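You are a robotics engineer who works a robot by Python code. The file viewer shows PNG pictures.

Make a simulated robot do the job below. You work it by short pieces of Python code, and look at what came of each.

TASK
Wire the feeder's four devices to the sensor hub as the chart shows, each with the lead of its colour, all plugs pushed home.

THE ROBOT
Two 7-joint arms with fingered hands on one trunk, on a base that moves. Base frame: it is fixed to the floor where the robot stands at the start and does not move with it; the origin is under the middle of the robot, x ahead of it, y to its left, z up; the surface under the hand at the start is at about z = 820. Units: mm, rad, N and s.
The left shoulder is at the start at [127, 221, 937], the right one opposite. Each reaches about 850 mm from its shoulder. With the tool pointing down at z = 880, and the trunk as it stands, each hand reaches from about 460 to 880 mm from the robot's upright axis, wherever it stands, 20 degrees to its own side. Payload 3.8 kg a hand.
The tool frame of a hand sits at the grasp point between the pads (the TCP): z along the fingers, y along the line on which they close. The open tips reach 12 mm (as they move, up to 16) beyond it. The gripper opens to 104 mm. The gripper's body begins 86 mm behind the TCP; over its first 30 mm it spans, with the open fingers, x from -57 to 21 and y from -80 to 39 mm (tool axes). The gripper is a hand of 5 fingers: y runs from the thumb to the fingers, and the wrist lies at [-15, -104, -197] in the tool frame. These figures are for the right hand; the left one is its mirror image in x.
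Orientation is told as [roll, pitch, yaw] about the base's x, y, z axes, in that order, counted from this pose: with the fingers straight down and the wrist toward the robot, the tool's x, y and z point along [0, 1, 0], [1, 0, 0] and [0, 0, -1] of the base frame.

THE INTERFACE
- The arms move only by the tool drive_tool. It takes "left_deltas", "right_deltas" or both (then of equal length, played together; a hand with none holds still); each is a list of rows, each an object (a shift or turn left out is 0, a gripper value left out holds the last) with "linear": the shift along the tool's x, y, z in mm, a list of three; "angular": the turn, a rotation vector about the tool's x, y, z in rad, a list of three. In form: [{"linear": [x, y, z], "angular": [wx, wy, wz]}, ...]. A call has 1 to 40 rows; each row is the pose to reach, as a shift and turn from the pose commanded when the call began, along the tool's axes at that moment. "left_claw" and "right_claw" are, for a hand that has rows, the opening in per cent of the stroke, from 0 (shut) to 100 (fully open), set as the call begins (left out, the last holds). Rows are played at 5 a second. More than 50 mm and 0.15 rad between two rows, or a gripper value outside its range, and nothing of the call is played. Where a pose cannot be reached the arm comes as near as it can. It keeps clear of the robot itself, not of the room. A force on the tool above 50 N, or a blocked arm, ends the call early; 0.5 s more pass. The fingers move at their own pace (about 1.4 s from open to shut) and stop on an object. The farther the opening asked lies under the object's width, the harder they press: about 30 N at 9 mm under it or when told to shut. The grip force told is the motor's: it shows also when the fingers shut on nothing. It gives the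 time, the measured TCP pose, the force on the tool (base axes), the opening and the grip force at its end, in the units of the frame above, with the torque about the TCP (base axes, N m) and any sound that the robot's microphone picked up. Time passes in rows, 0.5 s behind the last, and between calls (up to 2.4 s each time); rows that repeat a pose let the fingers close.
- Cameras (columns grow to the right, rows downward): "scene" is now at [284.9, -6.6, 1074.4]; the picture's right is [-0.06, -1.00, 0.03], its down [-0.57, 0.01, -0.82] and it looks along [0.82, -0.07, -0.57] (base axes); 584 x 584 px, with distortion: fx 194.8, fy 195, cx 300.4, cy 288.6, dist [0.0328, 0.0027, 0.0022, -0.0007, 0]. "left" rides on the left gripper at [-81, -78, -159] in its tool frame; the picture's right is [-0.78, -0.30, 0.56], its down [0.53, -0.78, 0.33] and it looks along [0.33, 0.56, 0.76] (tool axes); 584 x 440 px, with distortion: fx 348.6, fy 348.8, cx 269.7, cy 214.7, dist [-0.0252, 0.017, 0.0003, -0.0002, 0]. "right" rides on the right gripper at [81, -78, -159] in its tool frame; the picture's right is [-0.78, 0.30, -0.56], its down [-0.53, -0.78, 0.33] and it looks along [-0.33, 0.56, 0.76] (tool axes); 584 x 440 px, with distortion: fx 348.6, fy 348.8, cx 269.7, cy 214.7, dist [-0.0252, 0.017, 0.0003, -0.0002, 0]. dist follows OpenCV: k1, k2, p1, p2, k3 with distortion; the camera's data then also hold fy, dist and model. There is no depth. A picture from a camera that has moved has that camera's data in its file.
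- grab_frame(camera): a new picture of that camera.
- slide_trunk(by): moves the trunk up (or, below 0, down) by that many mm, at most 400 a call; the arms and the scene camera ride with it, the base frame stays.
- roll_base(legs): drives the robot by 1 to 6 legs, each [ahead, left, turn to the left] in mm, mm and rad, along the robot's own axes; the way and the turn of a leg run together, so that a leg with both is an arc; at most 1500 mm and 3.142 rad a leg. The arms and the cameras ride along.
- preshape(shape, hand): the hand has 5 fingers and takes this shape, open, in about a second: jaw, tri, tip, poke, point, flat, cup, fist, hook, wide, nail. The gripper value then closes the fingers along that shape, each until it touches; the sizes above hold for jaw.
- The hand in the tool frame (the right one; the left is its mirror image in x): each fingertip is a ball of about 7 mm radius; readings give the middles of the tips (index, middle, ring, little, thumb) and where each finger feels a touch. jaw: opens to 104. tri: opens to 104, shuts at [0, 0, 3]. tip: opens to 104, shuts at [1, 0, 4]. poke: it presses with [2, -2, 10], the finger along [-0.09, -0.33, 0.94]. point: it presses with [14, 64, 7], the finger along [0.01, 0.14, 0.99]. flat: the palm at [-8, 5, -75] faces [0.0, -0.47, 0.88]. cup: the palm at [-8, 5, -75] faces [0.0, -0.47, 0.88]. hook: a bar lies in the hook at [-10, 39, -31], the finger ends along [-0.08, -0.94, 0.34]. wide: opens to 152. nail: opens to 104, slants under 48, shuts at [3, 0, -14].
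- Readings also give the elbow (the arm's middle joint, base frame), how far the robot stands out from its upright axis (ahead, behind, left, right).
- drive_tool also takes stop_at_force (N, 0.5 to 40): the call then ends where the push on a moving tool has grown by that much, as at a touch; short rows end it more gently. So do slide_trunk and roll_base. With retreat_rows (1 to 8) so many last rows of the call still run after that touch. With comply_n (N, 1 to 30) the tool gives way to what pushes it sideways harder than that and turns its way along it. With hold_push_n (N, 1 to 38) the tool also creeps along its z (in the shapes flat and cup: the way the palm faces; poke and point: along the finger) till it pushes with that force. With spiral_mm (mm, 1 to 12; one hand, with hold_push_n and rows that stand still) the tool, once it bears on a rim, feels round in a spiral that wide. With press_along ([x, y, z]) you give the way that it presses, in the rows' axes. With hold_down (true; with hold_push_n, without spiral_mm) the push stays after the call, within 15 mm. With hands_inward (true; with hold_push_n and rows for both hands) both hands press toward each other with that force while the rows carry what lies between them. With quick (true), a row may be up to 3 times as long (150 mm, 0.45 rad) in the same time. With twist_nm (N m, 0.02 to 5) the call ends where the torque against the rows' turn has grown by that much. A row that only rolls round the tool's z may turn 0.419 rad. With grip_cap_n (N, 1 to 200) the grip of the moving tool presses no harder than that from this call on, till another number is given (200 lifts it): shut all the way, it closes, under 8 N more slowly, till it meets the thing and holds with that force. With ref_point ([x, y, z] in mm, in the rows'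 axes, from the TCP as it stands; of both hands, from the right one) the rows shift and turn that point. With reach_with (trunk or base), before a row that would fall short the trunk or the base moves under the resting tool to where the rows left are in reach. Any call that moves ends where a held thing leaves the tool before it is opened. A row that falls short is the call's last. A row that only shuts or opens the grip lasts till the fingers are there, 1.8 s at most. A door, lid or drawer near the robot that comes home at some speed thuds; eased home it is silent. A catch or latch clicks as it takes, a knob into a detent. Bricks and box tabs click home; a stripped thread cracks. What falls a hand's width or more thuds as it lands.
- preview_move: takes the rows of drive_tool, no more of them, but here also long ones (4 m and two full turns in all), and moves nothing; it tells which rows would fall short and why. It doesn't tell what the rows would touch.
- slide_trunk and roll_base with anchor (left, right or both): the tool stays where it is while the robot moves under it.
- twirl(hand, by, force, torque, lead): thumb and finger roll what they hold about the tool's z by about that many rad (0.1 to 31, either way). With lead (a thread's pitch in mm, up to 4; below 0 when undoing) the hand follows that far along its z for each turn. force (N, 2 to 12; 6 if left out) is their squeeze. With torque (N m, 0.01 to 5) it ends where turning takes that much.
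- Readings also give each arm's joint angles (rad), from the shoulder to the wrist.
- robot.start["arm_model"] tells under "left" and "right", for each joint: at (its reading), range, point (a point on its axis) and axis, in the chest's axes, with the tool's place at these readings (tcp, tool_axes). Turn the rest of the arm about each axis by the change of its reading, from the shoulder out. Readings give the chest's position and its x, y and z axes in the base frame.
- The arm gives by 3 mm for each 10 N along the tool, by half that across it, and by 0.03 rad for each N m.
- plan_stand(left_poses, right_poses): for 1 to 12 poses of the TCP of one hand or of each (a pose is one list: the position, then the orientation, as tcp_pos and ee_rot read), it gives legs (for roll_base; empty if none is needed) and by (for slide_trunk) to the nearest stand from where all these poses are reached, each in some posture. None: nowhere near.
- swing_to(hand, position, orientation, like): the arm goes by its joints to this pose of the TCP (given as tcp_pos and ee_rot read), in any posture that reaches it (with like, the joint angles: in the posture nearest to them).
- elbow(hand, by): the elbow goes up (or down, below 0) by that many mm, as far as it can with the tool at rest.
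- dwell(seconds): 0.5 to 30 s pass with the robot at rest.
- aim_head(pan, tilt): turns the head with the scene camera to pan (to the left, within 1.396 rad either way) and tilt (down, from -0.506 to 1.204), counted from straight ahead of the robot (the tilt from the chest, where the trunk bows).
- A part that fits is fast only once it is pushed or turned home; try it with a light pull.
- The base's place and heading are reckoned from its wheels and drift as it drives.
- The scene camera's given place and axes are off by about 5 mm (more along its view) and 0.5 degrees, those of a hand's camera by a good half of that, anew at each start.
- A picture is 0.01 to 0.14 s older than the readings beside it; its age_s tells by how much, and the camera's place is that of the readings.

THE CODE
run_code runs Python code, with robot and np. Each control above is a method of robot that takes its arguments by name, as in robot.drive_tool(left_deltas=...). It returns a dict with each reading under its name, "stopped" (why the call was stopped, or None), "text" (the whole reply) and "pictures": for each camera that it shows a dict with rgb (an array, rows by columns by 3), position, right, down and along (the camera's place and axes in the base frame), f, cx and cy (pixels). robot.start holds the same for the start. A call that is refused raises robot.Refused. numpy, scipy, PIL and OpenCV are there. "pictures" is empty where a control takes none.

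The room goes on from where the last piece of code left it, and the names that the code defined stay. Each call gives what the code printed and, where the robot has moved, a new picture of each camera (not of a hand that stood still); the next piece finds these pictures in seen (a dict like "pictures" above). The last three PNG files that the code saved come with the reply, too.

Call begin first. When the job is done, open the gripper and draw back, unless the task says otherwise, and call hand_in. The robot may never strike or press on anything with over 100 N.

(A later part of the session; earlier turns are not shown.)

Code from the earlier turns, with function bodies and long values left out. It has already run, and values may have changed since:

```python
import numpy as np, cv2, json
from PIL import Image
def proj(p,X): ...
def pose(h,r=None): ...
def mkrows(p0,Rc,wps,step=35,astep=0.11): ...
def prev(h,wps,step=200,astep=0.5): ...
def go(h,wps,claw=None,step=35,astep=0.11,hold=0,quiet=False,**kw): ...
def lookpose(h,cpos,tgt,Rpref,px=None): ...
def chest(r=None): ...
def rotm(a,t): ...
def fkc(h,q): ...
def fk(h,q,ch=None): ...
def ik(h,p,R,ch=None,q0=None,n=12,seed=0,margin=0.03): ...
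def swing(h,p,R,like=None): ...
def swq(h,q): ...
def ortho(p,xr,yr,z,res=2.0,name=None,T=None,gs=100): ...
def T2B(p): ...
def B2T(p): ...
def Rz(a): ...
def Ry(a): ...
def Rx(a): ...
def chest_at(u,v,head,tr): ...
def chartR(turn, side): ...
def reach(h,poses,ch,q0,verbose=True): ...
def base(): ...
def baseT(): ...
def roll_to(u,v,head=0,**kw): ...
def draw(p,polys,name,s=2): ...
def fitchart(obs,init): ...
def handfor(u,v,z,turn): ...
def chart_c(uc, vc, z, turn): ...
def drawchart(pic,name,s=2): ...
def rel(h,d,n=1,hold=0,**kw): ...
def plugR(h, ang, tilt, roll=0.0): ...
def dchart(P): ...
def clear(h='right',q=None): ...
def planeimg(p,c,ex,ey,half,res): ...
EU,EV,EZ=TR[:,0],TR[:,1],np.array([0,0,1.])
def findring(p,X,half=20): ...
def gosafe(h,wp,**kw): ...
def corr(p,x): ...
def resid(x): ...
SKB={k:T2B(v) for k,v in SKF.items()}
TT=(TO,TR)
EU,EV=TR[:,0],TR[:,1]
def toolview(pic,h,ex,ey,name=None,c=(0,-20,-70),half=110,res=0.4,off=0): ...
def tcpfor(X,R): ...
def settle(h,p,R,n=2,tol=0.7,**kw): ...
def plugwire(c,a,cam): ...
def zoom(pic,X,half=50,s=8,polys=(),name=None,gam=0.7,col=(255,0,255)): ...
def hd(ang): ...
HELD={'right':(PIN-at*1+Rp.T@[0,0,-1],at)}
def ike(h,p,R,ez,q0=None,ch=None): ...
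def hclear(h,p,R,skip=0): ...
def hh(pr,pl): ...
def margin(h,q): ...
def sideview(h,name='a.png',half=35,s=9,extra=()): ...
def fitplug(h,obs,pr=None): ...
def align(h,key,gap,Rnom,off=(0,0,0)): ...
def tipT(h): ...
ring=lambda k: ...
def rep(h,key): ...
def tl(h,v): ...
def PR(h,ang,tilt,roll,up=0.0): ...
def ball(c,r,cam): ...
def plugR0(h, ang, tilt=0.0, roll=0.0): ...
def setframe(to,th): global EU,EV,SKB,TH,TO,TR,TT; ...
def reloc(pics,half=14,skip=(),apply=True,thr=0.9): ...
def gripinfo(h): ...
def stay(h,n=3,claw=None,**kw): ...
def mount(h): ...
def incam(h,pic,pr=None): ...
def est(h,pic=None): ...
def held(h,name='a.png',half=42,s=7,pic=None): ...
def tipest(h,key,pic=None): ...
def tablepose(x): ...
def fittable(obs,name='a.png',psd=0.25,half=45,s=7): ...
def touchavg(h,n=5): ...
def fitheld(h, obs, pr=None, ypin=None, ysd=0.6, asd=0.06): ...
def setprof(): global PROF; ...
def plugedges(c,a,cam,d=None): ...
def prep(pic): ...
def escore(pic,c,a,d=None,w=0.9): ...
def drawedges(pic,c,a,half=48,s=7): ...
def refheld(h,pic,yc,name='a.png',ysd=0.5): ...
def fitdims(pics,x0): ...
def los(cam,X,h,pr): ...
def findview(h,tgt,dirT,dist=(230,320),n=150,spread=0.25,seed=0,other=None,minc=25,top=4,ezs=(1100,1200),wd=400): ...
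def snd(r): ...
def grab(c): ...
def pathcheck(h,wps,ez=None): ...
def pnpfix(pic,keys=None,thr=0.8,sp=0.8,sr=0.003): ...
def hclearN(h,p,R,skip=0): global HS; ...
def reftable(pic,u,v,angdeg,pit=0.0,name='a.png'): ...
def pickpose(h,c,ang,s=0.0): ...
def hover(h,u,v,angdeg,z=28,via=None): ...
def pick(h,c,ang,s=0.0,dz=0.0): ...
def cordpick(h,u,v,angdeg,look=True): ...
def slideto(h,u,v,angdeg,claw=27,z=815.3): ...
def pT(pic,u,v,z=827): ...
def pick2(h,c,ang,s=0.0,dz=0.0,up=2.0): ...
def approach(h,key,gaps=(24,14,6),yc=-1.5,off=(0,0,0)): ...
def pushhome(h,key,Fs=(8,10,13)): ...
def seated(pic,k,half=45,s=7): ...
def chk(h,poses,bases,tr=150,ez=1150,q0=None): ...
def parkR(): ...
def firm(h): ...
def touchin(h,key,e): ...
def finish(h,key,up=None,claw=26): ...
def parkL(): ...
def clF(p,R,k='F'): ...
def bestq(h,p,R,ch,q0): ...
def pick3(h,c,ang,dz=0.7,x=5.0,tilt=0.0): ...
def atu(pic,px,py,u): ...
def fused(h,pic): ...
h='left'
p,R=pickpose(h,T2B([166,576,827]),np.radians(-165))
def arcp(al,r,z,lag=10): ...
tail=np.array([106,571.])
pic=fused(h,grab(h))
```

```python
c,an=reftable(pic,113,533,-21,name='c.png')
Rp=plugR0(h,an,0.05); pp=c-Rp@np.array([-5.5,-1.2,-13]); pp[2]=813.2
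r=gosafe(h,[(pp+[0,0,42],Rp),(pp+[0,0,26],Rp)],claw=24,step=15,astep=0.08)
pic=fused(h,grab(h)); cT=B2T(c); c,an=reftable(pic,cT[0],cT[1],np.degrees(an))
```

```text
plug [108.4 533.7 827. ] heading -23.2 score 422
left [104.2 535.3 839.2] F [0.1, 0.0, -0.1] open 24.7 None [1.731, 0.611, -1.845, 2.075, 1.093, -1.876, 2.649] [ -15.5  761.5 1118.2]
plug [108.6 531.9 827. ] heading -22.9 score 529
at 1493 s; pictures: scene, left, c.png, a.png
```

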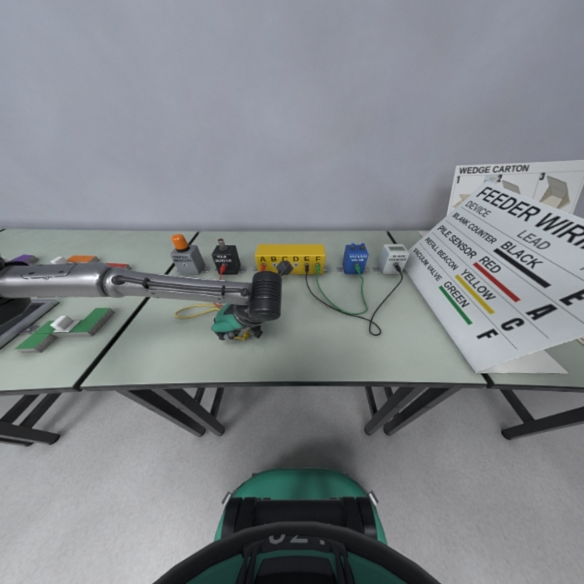

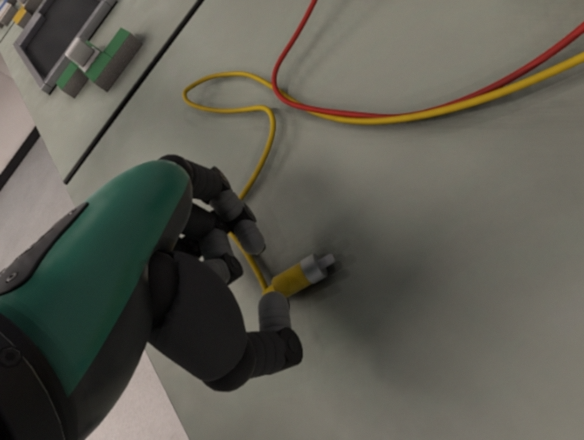

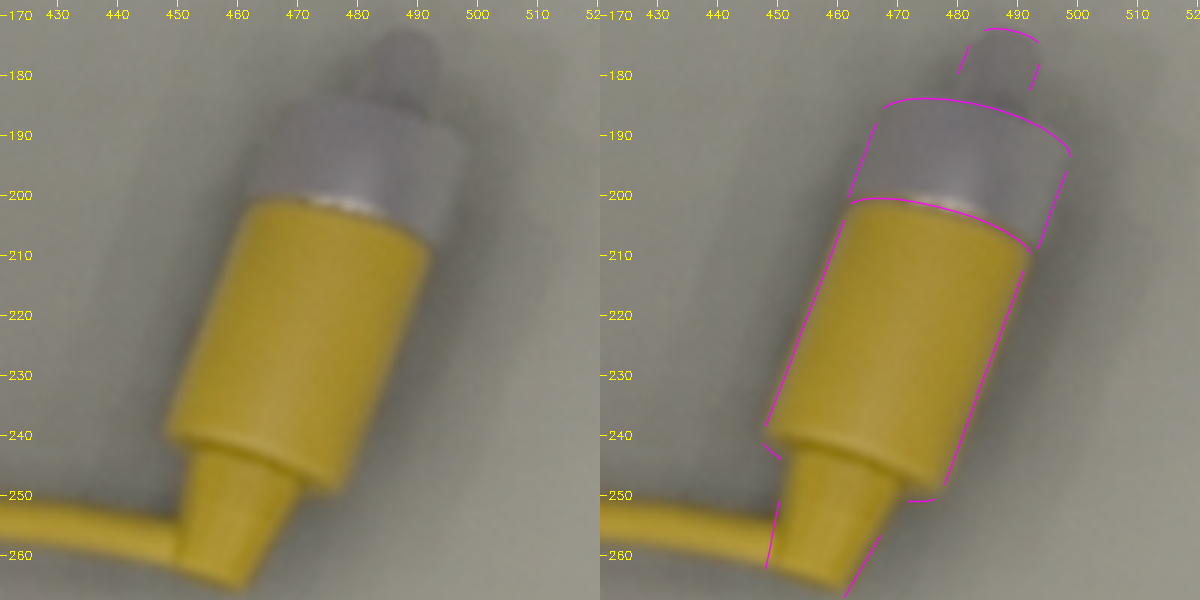

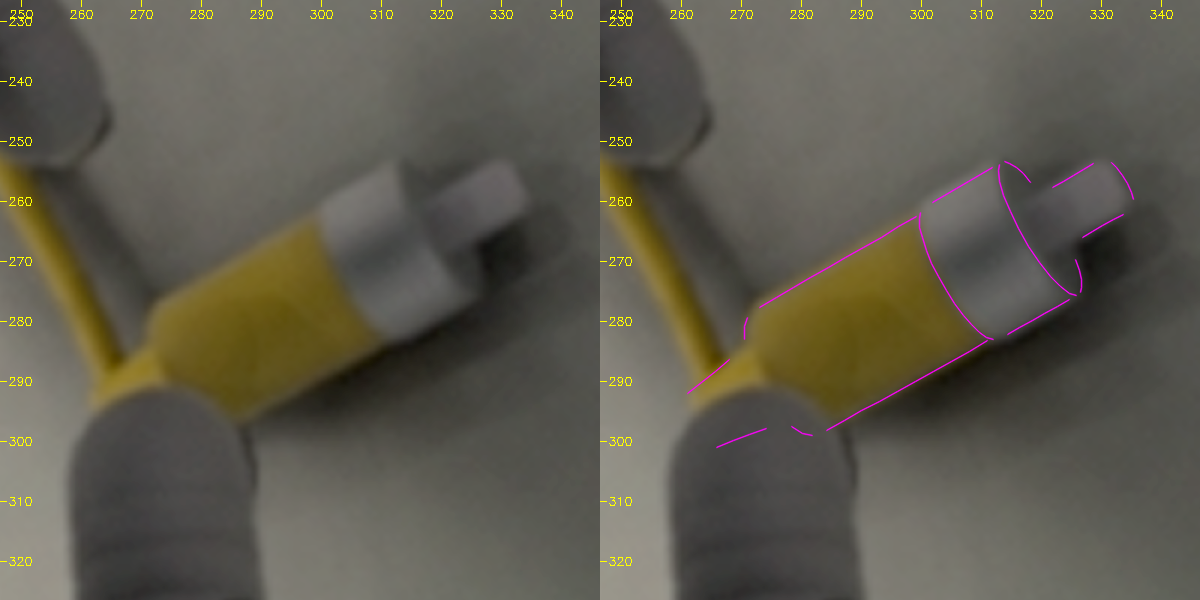

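```python
T=pick3(h,c,an,dz=0.5,x=5.5,tilt=0.05); print(T)
```

```text
tcp [104.6 535.  820. ] grip 0.0 open 24.7 F [-0.1 -0.1 -0.6] | idx [-2.2, 19.9, -14.0] None | thb [-2.6, -19.6, -15.0] None | other [] None
tcp [103.6 535.1 811.7] grip 0.1 open 24.8 F [ 0.7 -0.1  0.9] | idx [-2.2, 19.9, -14.0] [-5.2, 15.8, -6.9] | thb [-1.8, -19.6, -14.2] [0.4, -21.7, -7.7] | other [] stopped in row 5 (left hand): the force on the tool changed by as much
plug [109.1 530.6 827. ] heading -23.3 score 551
in tool [ -7.   -1.9 -15. ]
tcp [105.2 535.2 812.7] grip 4.9 open 9.4 F [ 0.  -0.   0.1] | idx [-3.4, 11.2, -14.2] [-3.6, 6.4, -13.8] | thb [-2.8, -14.5, -14.3] [-3.1, -7.2, -15.0] | other [] None
touch idx [ -3.9   6.  -14.3] thb [ -3.2  -7.5 -15.1] mean z -14.66 tips [-3.4, 11.2, -14.2] [-2.8, -14.5, -14.3] grip 5.3 open 9.3
held [-6.0, -1.58, -12.47] [-0.998, -0.036, 0.053] tip [-35.94, -2.65, -10.88] score 513
[[ -3.9   6.  -14.3]
 [ -3.2  -7.5 -15.1]]
at 1502 s; pictures: scene, left, a.png
```

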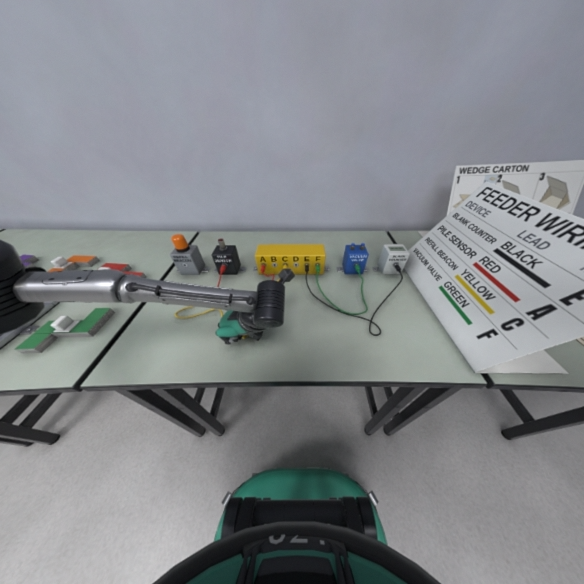

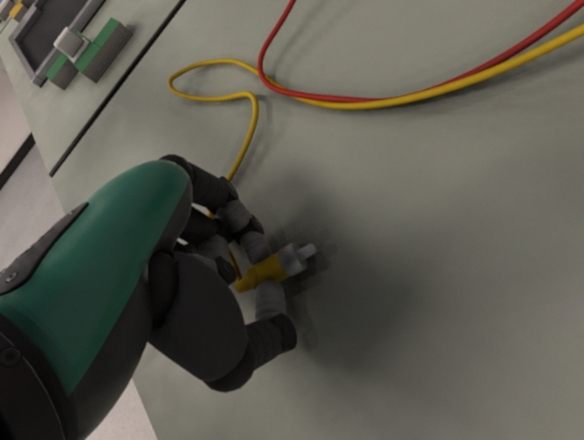

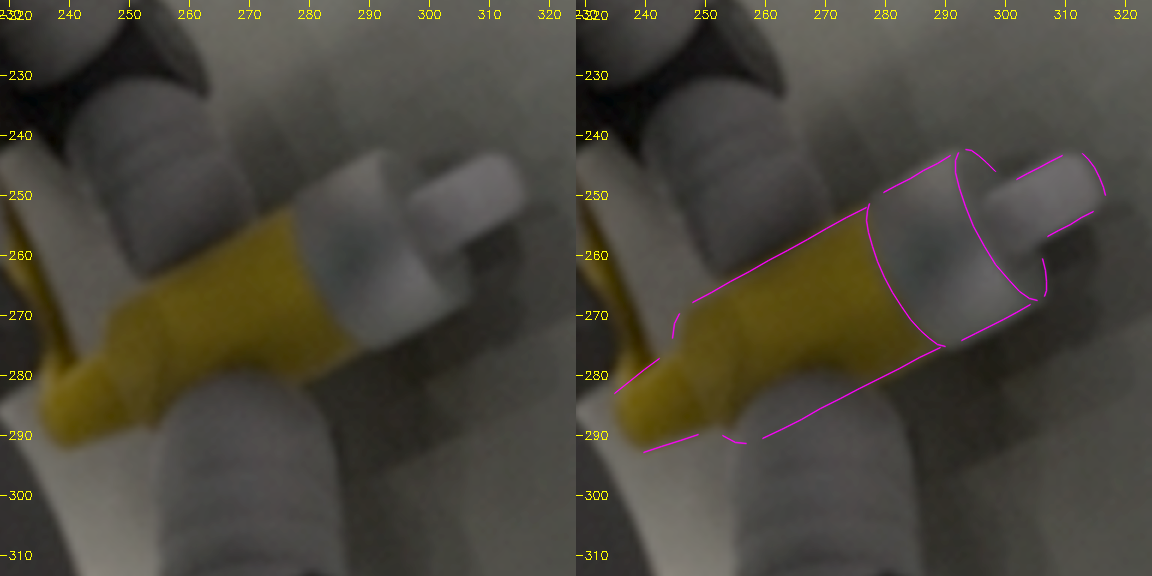

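```python
T=firm(h)
pic=grab(h); refheld(h,pic,-1.5,ysd=0.3)
stay(h,8); touchavg(h,4)
pic=grab(h); refheld(h,pic,-1.5,ysd=0.3)
```

```text
touch idx [ -3.    4.9 -14.6] thb [ -1.9  -8.2 -13.7] mean z -14.12 tips [-3.6, 10.2, -12.9] [-1.5, -14.0, -14.4] grip 9.9 open 7.2
touch idx [ -2.7   5.1 -13.7] thb [ -2.9  -7.7 -15.1] mean z -14.4 tips [-4.5, 9.6, -14.2] [-2.3, -12.6, -14.2] grip 14.5 open 7.3
held [-5.5, -1.69, -12.02] [-0.997, -0.06, 0.057] tip [-35.39, -3.48, -10.3] score 522
touch idx [ -2.9   5.2 -13.9] thb [ -2.9  -7.8 -14.9] mean z -14.41 tips [-4.5, 9.6, -14.2] [-2.3, -12.6, -14.2] grip 15.3 open 7.3
held [-5.53, -1.71, -11.98] [-0.997, -0.059, 0.056] tip [-35.43, -3.48, -10.29] score 510
at 1511 s; pictures: scene, a.png
```

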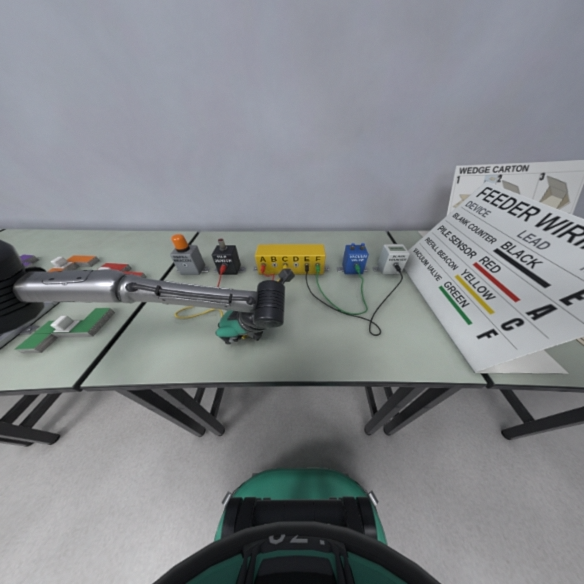

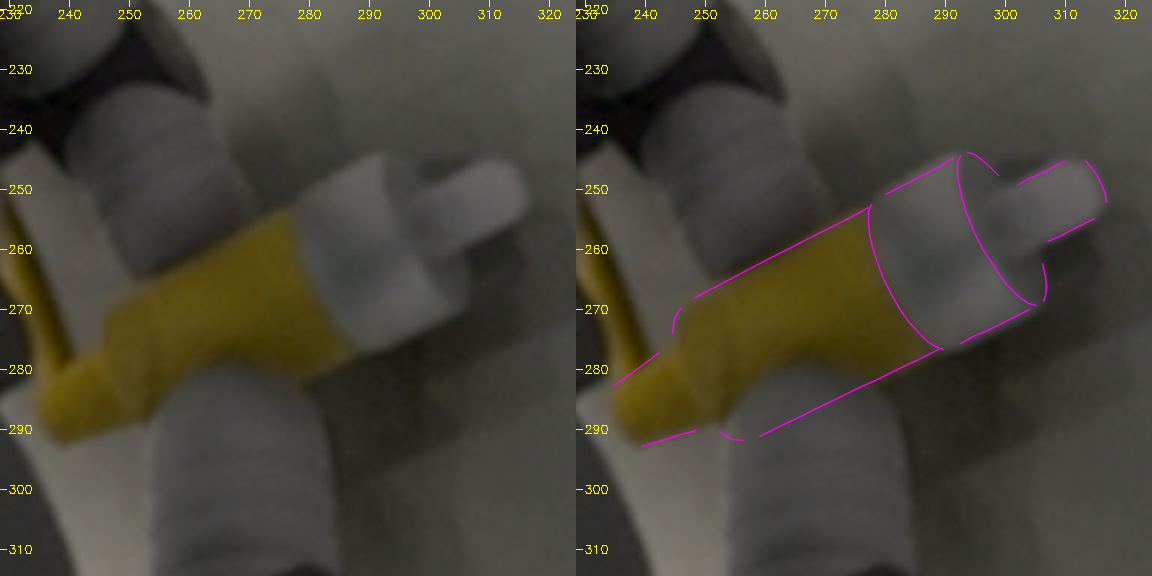

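```python
stay(h,3,claw=0,grip_cap_n=12)
Rv=plugR0(h,-0.55,0.05)
r=gosafe(h,[(T2B([105,545,850]),plugR0(h,-0.45,0.05)),(T2B([110,640,870]),Rv),(T2B([130,740,875]),Rv),(T2B([215,770,880]),Rv)],step=14,astep=0.06,stop_at_force=3)
gripinfo(h)
pic=grab(h); refheld(h,pic,-1.5,ysd=0.3)
PV=[fused(h,pic)]
SK6=('A','pile','F','vac','E','cnt','C')
Image.fromarray(zoom(PV[0],SKB['beacon'],50,7,ring('beacon'))).save('b.png')
```

```text
left [215.4 769.3 880.7] F [0.2, 0.5, -0.3] open 6.9 None [1.922, 1.147, -1.93, 1.855, 0.942, -1.454, 1.84] [-127.2  877.1 1144.3]
tcp [215.4 769.3 880.7] grip 12.2 open 6.9 F [ 0.2  0.5 -0.3] | idx [-4.5, 9.3, -12.5] [-3.3, 4.2, -14.5] | thb [-3.0, -13.5, -15.3] [-2.7, -8.0, -13.4] | other [] None
held [-6.0, -1.72, -11.09] [-0.997, -0.075, 0.021] tip [-35.91, -3.96, -10.47] score 593
at 1525 s; pictures: scene, left, a.png, b.png
```

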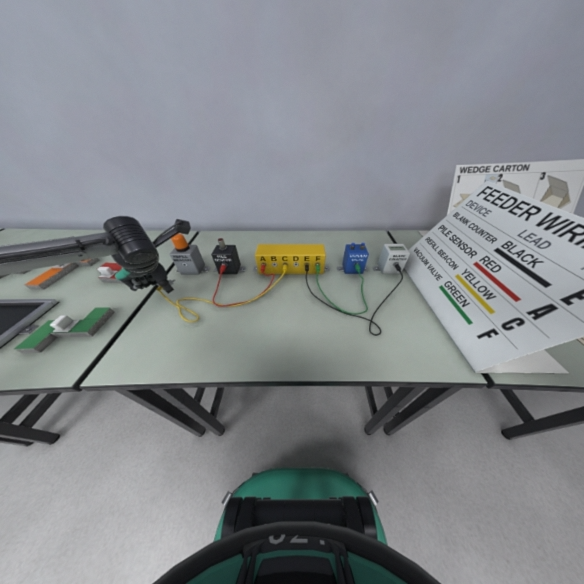

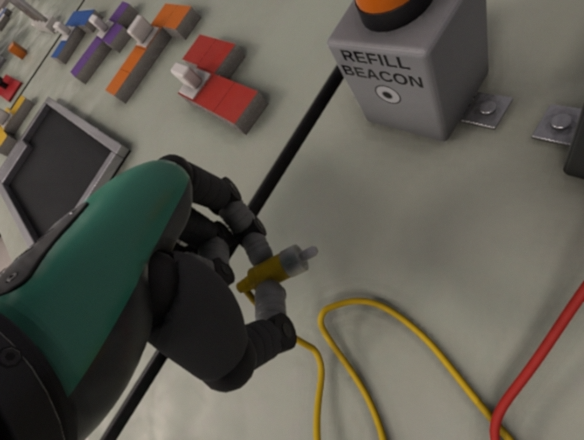

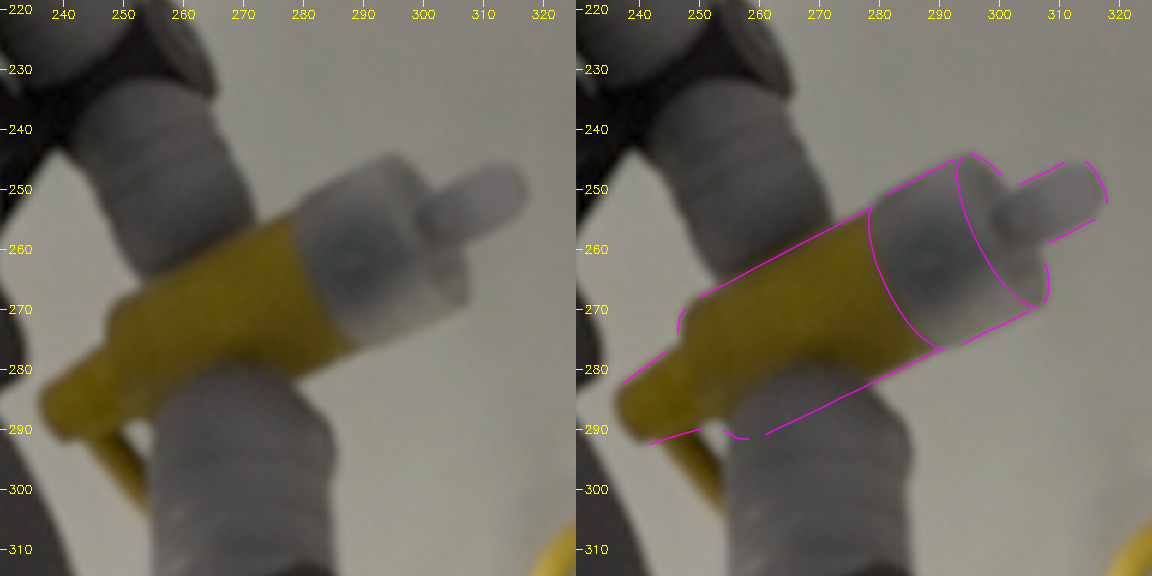

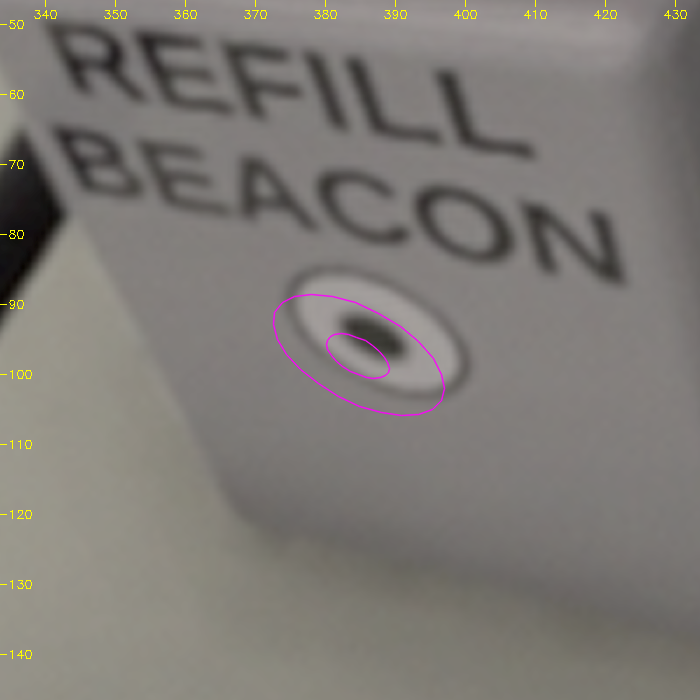

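```python
for (u,v,z,a) in [(225,800,868,-0.75),(235,765,875,-0.45),(225,740,880,-0.35)]:
    gosafe(h,[(T2B([u,v,z]),plugR0(h,a,0.05))],step=12,astep=0.06,hold=1,stop_at_force=3)
    PV.append(fused(h,grab(h)))
for v in PV: print(findring(v,SKB['beacon'],22),proj(v,SKB['beacon']))
reloc(PV,skip=SK6,thr=0.8)
Image.fromarray(np.hstack([zoom(v,SKB['beacon'],25,6,ring('beacon')) for v in PV])).save('b.png'); gripinfo(h)
```

```text
left [224.8 800.6 866. ] F [-0.3, -0.2, -0.4] open 6.8 None [1.897, 1.237, -1.937, 1.815, 0.909, -1.246, 1.587] [-152.4  888.8 1135. ]
left [233.8 764.5 877. ] F [-0.3, -0.9, 0.3] open 6.8 None [1.868, 1.042, -1.899, 1.735, 0.963, -1.492, 1.911] [-103.2  856.9 1144.2]
left [226.3 740.3 879.2] F [-0.1, 0.2, -0.9] open 6.8 None [1.855, 0.984, -1.874, 1.752, 0.991, -1.6, 2.046] [ -87.   848.7 1142.7]
(array([386.9,  94.6]), 0.9803113341331482, array([745.5, 498.9, 865.8])) [384.6  97.4]
(array([381.9,  93.3]), 0.9841904044151306, array([745.4, 500.6, 863.5])) [380.9  94.7]
(array([380. , 118.3]), 0.9667186737060547, array([745.6, 498.8, 865.1])) [377.5 119.6]
(array([377.7, 101.2]), 0.9631257653236389, array([745.6, 498.8, 864.7])) [375.4 102. ]
reloc ['beacon', 'beacon', 'beacon'] [ 1.1 -0.6] -0.0008 rms 0.65
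tcp [224.9 740.8 879.2] grip 12.3 open 6.8 F [-0.1  0.2 -0.9] | idx [-4.5, 9.3, -12.5] [-3.4, 5.8, -13.2] | thb [-3.0, -13.5, -15.3] [-3.6, -8.2, -14.7] | other [] None
at 1530 s; pictures: scene, left, b.png
```

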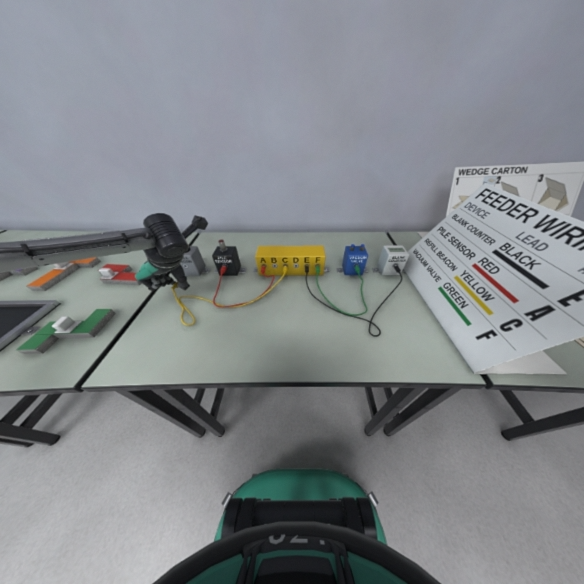

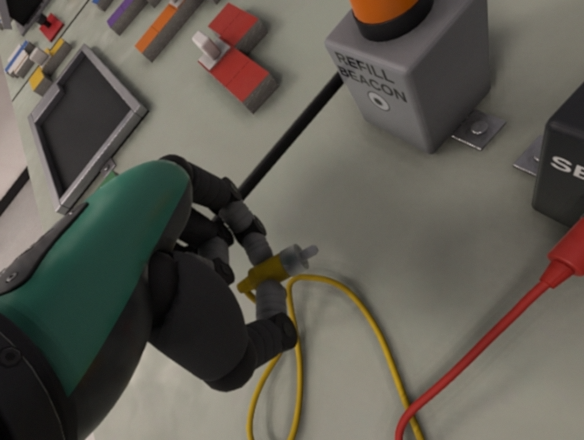

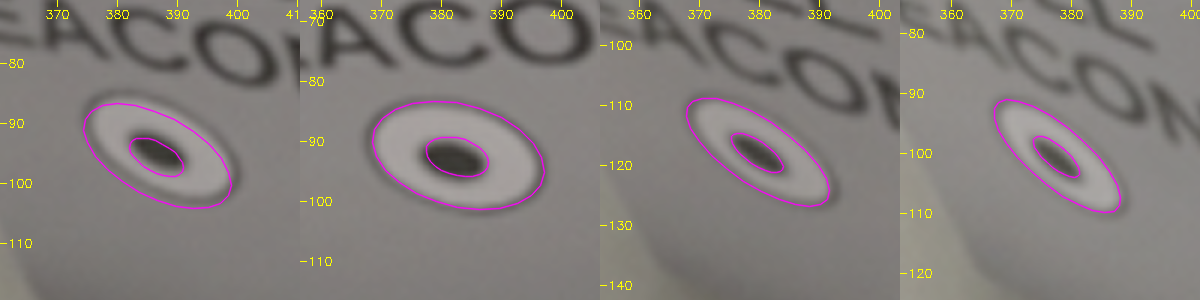

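```python
key='beacon'; tilt=0.05
pic=grab(h); refheld(h,pic,-1.5,ysd=0.3)
for g in (42,0,-13): print(g,hclearN(h,*align(h,key,g,plugR0(h,0,tilt)),0))
p1,R1=align(h,key,42,plugR0(h,0,tilt)); p2,R2=align(h,key,-14,plugR0(h,0,tilt))
p0,Rc=pose(h); print(robot.preview_move(left_deltas=mkrows(p0,Rc,[(p1,R1),(p2,R2)],200,0.5))['text'].split('\n')[0])
gosafe(h,[(p1,R1)],step=12,astep=0.06,hold=2,stop_at_force=3)
pic=grab(h); refheld(h,pic,-1.5,ysd=0.3); tipest(h,key,pic)
```

```text
held [-6.06, -1.58, -10.81] [-0.998, -0.054, 0.03] tip [-36.0, -3.2, -9.92] score 601
42 {'table': (37, 0), 'beacon': (61, 9), 'dome': (61, 23)}
0 {'beacon': (23, 8), 'dome': (25, 17), 'table': (37, 0)}
-13 {'beacon': (11, 8), 'dome': (12, 17), 'table': (37, 0)}
every row is in reach
left [269.8 781.7 850.3] F [-0.1, -0.5, 0.6] open 6.8 None [1.772, 0.754, -1.864, 1.258, 1.127, -1.653, 2.173] [ -42.8  800.7 1128.1]
held [-6.18, -1.65, -10.84] [-0.998, -0.058, 0.018] tip [-36.12, -3.4, -10.29] score 574
tip-sock [-43.8   0.3  -0.7] axis [1.0, -0.0, 0.014] cam-tcp [-2.5  0.8 -0.5]
at 1534 s; pictures: scene, left, a.png
```

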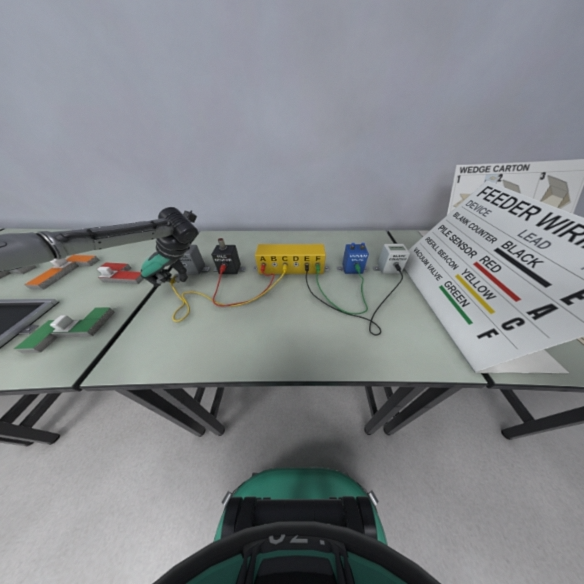

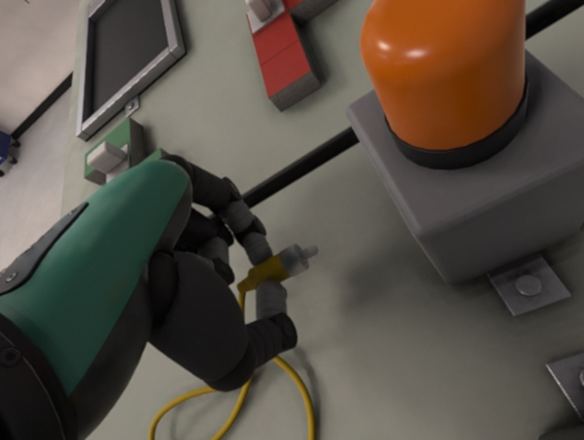

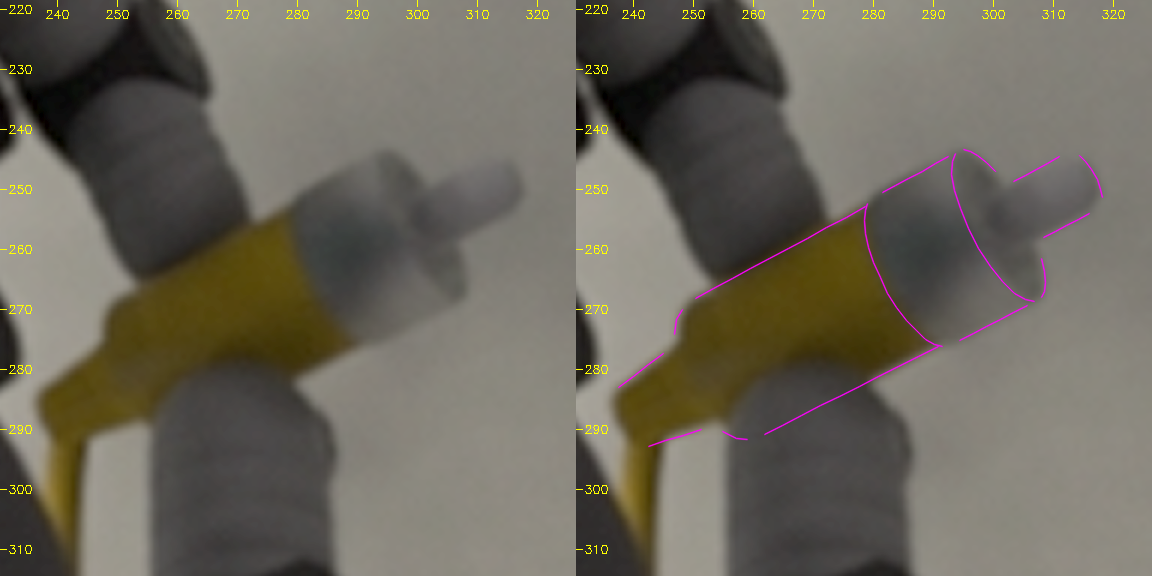

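```python
e,pic=approach(h,key,gaps=(24,14,6))
Hs=HELD[h]; refheld(h,pic,-1.5,ysd=0.3,name='b.png'); m=tipest(h,key,pic)
if np.linalg.norm(HELD[h][0]+30*HELD[h][1]-Hs[0]-30*Hs[1])<1.5:
    e=touchin(h,key,(e+m)/2)
else: print('plug moved or hidden')
```

```text
tip-sock [-43.8   0.3  -0.7] axis [1.0, -0.0, 0.014] cam-tcp [-2.5  0.8 -0.5]
tip-sock [-23.8   0.3  -1.7] axis [1.0, -0.001, 0.013] cam-tcp [-1.7 -0.1  0.4]
tip-sock [-13.   -0.6   1.2] axis [1.0, -0.001, 0.013] cam-tcp [-1.1 -2.2  0.1]
tip-sock [-5.3  0.1  0.7] axis [1.0, -0.001, 0.013] cam-tcp [-0.2 -1.7  0.4]
filtered [-5.7  0.   0.3]
tcp [307.2 782.7 851.3] grip 11.7 open 6.8 F [ 0.2  0.1 -0.3] | idx [-4.5, 9.3, -12.5] [-4.1, 4.7, -14.3] | thb [-3.0, -13.5, -15.3] [-4.4, -8.2, -14.3] | other [] None
held [-6.42, -1.7, -10.86] [-0.998, -0.06, 0.003] tip [-36.37, -3.5, -10.76] score 521
tip-sock [-5.1 -0.   1.1] axis [1.0, -0.002, 0.028] cam-tcp [-0.2 -1.7  0.4]
tcp [315.9 781.9 852. ] grip 11.7 open 6.9 F [-1.  -0.   0.4] | idx [-4.5, 9.3, -12.5] [-4.8, 4.8, -13.6] | thb [-3.0, -13.5, -15.3] [-2.5, -8.1, -14.7] | other [] stopped in row 10 (left hand): the force on the tool changed by as muc
["stopped in row 10 (left hand): the force on the tool changed by as much as was asked; the commanded pose now lies on the row's line, as far along as the tool got"]
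tip-sock [ 3.4 -0.3  0.8] axis [1.0, -0.003, 0.03] cam-tcp [-0.8 -0.6 -1.7]
tcp [317.5 782.  850.5] grip 12.5 open 6.3 F [-3.4 -0.6  0.1] | idx [-4.5, 9.3, -12.5] [-3.0, 5.1, -13.1] | thb [-3.0, -13.5, -15.3] [-2.9, -9.0, -13.9] | other [] None
[]
tip-sock [ 5.4 -0.4  0.3] axis [1.0, -0.003, 0.031] cam-tcp [ 0.1 -1.   0.2]
at 1542 s; pictures: scene, left, b.png, a.png
```

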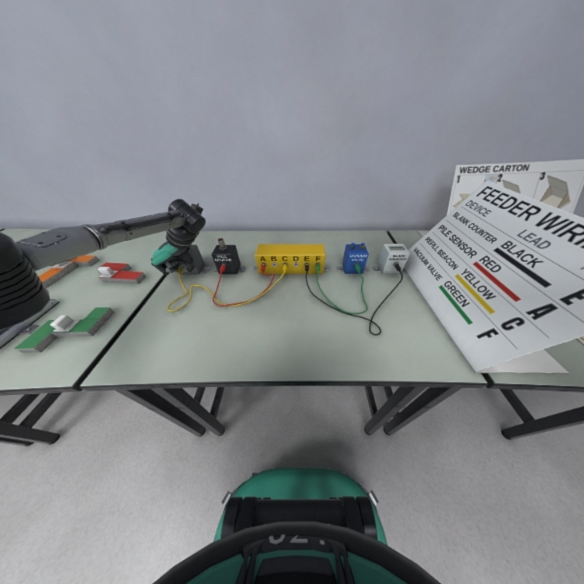

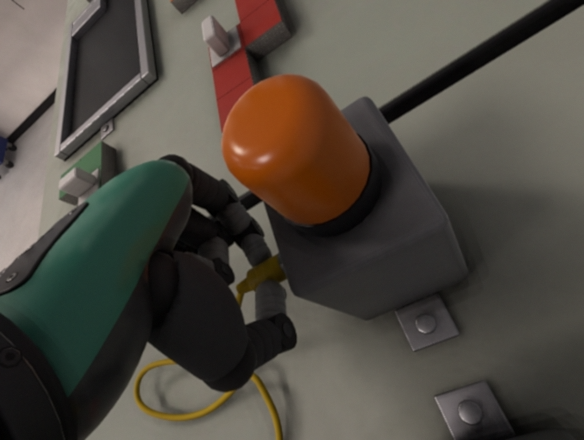

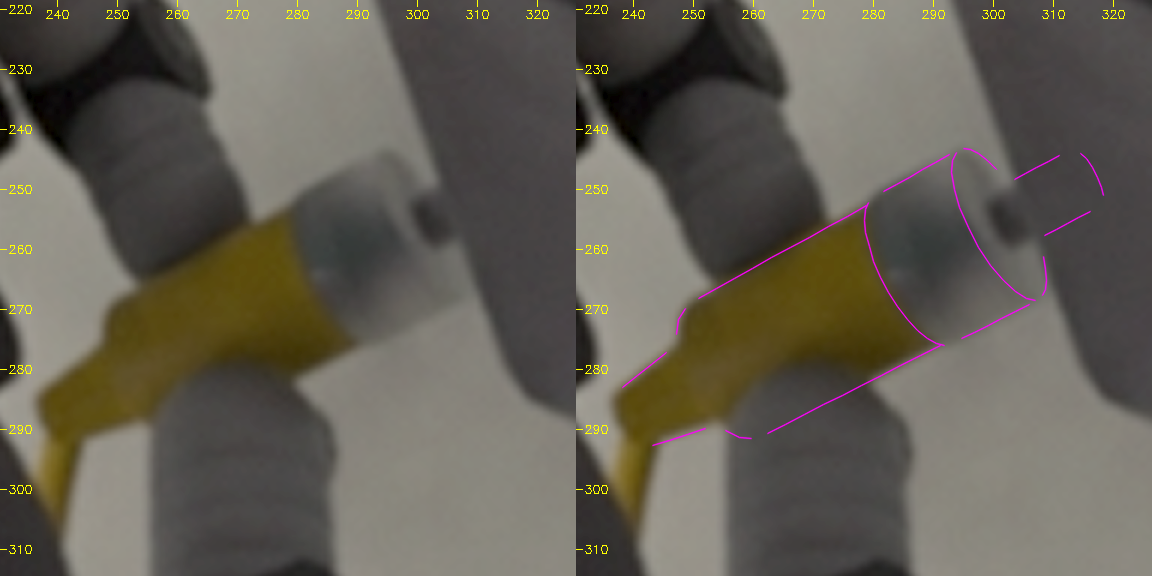

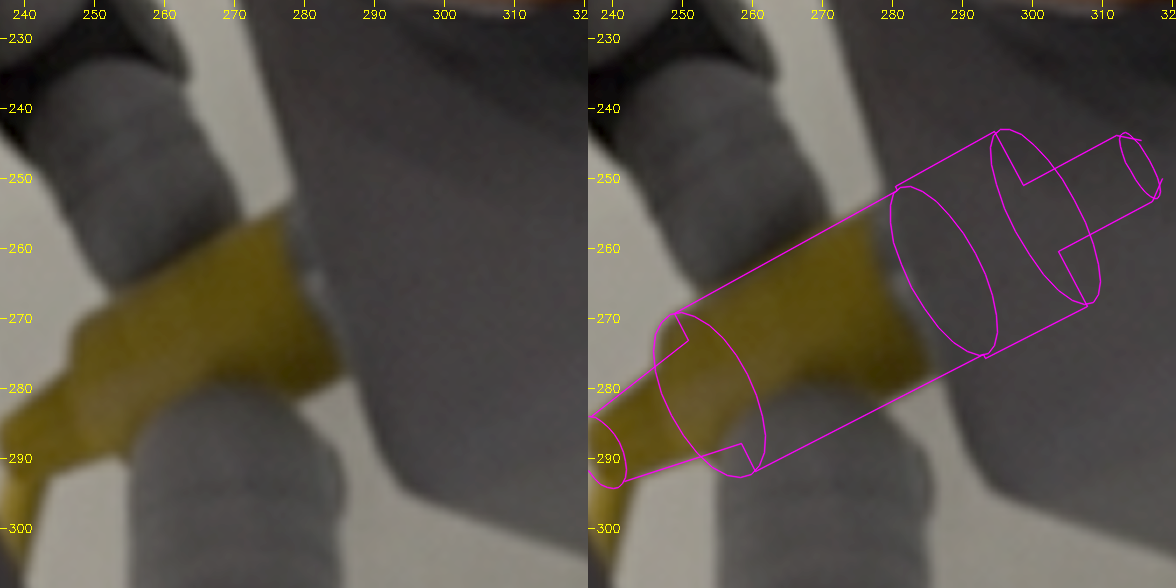

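```python
stay(h,5,claw=0,grip_cap_n=15,hold_push_n=4,press_along=tl(h,EU)); gripinfo(h)
ok=pushhome(h,key,Fs=(8,10,13)); print(ok)
pic=held(h)
```

```text
tcp [317.5 782.  850.6] grip 14.8 open 6.6 F [-4.  -0.7  0.1] | idx [-3.9, 9.1, -13.6] [-2.7, 4.6, -13.7] | thb [-3.0, -13.5, -15.3] [-3.9, -8.7, -14.7] | other [] None
tcp [318.4 783.3 851.2] grip 15.3 open 6.7 F [-6.5 -0.8  0.1] | idx [-3.9, 9.1, -13.6] [-2.6, 4.9, -13.9] | thb [-3.1, -13.0, -15.2] [-3.6, -7.6, -15.1] | other [] None
8 []
tip-sock [6.1 0.7 1. ] axis [1.0, -0.003, 0.029] cam-tcp [-0.3 -1.4  0.3]
tcp [320.4 781.2 850.7] grip 15.0 open 6.7 F [-9.  -0.4  0.2] | idx [-3.9, 9.1, -13.6] [-3.0, 5.2, -13.7] | thb [-1.9, -13.4, -15.4] [-3.6, -7.2, -15.0] | other [] None
10 []
tip-sock [ 7.7 -0.2  0.3] axis [1.0, -0.002, 0.03] cam-tcp [-1.   1.  -0.3]
tcp [322.7 783.4 851. ] grip 15.3 open 6.6 F [-10.9  -0.4   0.4] | idx [-3.9, 9.1, -13.6] [-2.1, 5.0, -14.0] | thb [-1.9, -13.4, -15.4] [-2.1, -7.8, -14.7] | other [] None
13 []
tip-sock [10.2  1.2  0.5] axis [1.0, -0.002, 0.031] cam-tcp [-0.6 -0.8 -0.4]
False
at 1550 s; pictures: scene, left, a.png
```

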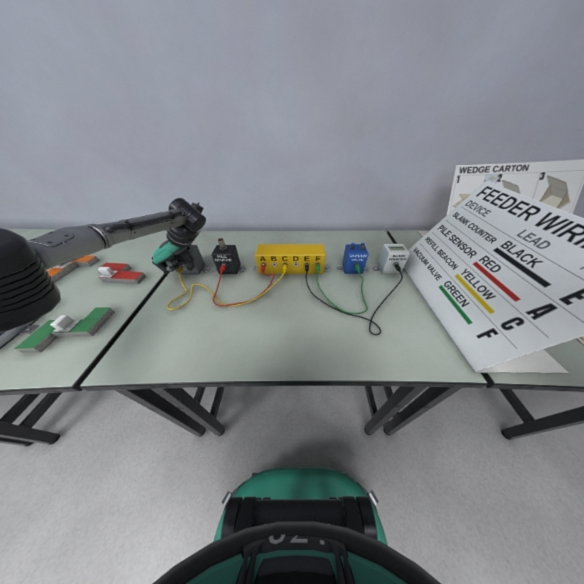

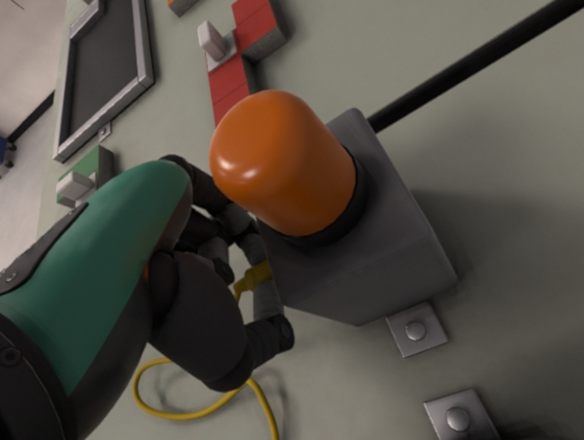

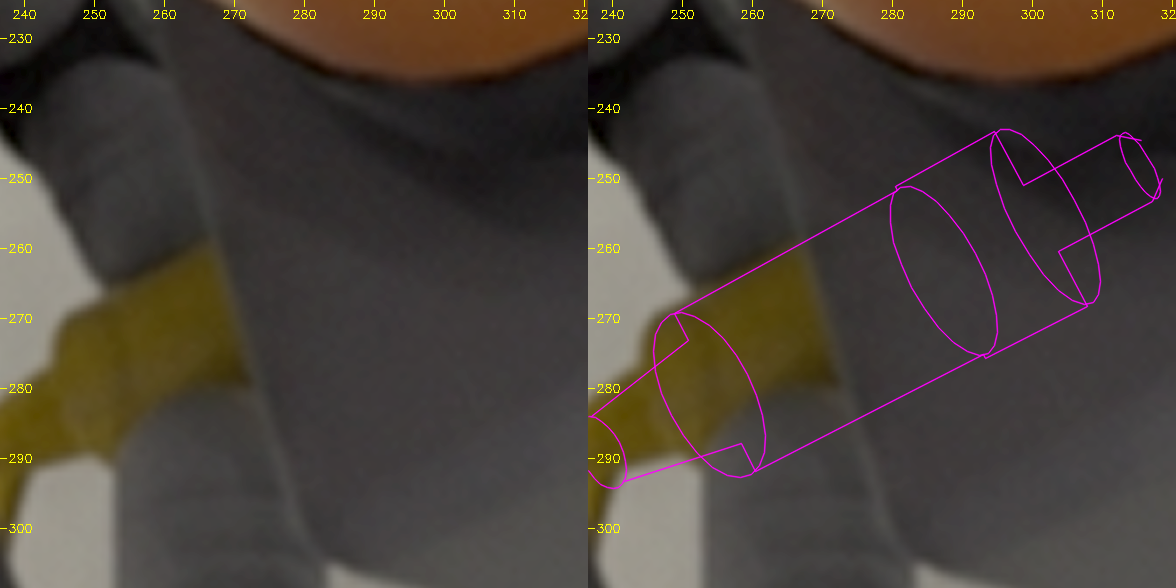

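```python
ok=pushhome(h,key,Fs=(13,14,15)); print(ok)
pic=held(h)
```

```text
tcp [325.  782.1 851.6] grip 15.3 open 6.6 F [-11.1  -1.    0. ] | idx [-3.9, 9.1, -13.6] [-3.1, 5.1, -14.5] | thb [-1.9, -13.4, -15.4] [-2.2, -8.5, -15.0] | other [] None
13 ['heard: snap']
tip-sock [13.  -0.4  0.9] axis [1.0, 0.001, 0.03] cam-tcp [ 0.3 -1.5 -0.8]
True
at 1552 s; pictures: scene, a.png
```

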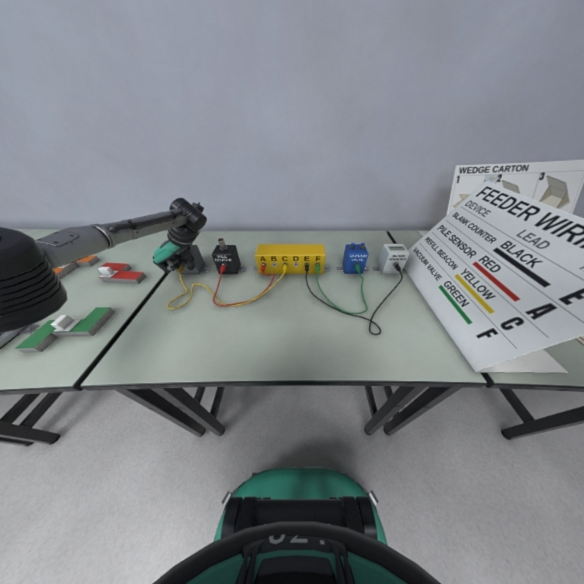

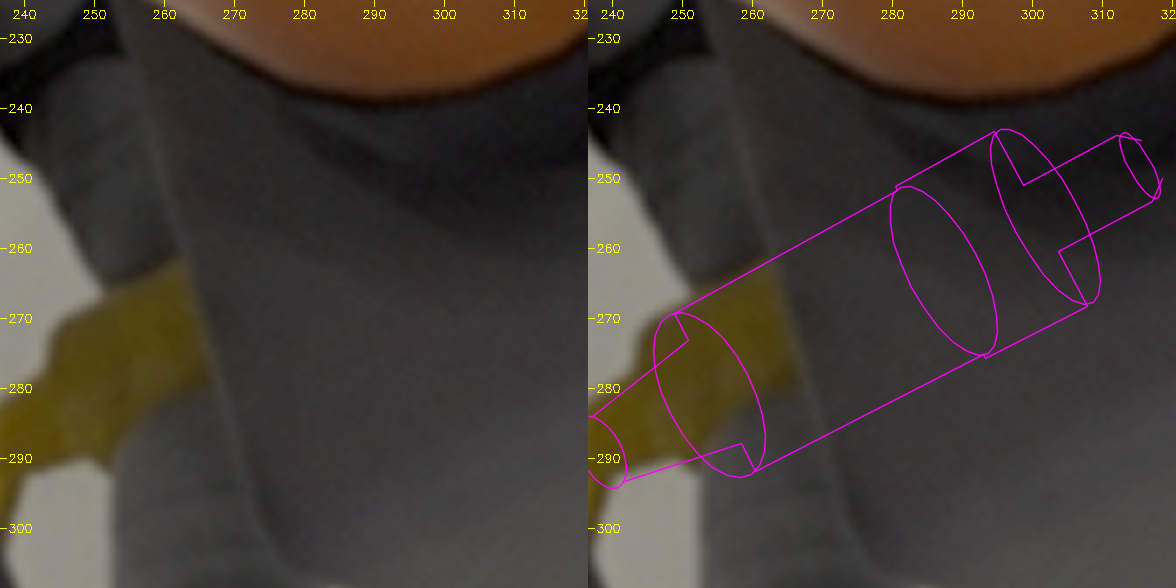

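```python
finish(h,key,up=EZ*0.95-EU*0.3,claw=24)
p,R=pose(h)
R2=plugR0(h,-0.4,0.05)
r=gosafe(h,[(p+EZ*10-EU*40,R),(T2B([235,775,900]),R2)],step=15,astep=0.08,stop_at_force=4,hold=1)
pic=grab(h); Image.fromarray(seated(pic,'beacon')).save('a.png')
```

```text
tcp [325.1 782.1 851.5] grip 14.9 open 6.6 F [-13.2  -0.6   0.1] | idx [-3.9, 9.1, -13.6] [-3.6, 4.7, -14.3] | thb [-1.9, -13.4, -15.4] [-2.6, -8.0, -15.9] | other [] None
[]
tip-sock [13.1 -0.4  0.8] axis [1.0, 0.0, 0.03] cam-tcp [ 0.3 -1.4 -0.8]
tcp [324.1 780.5 852.3] grip 14.8 open 6.6 F [-2.9  0.3 -0.6] | idx [-3.9, 9.1, -13.6] [-3.4, 5.2, -13.6] | thb [-3.0, -13.4, -15.4] [-3.0, -8.8, -15.3] | other [] None
tcp [324.8 780.5 852.6] grip 0.1 open 25.6 F [-0.5  0.1 -0.1] | idx [-2.7, 19.6, -14.2] None | thb [-3.1, -21.3, -15.8] None | other [] None
tcp [309.2 781.4 887.3] grip 0.0 open 25.6 F [0.6 0.1 0.3] | idx [-2.7, 19.6, -14.2] None | thb [-3.1, -21.3, -15.8] None | other [] None
[]
left [234.8 775.7 900.3] F [0.4, 0.1, -0.1] open 25.6 None [1.852, 1.056, -1.812, 1.714, 0.97, -1.567, 1.883] [-108.   859.7 1145.8]
at 1565 s; pictures: scene, left, a.png
```

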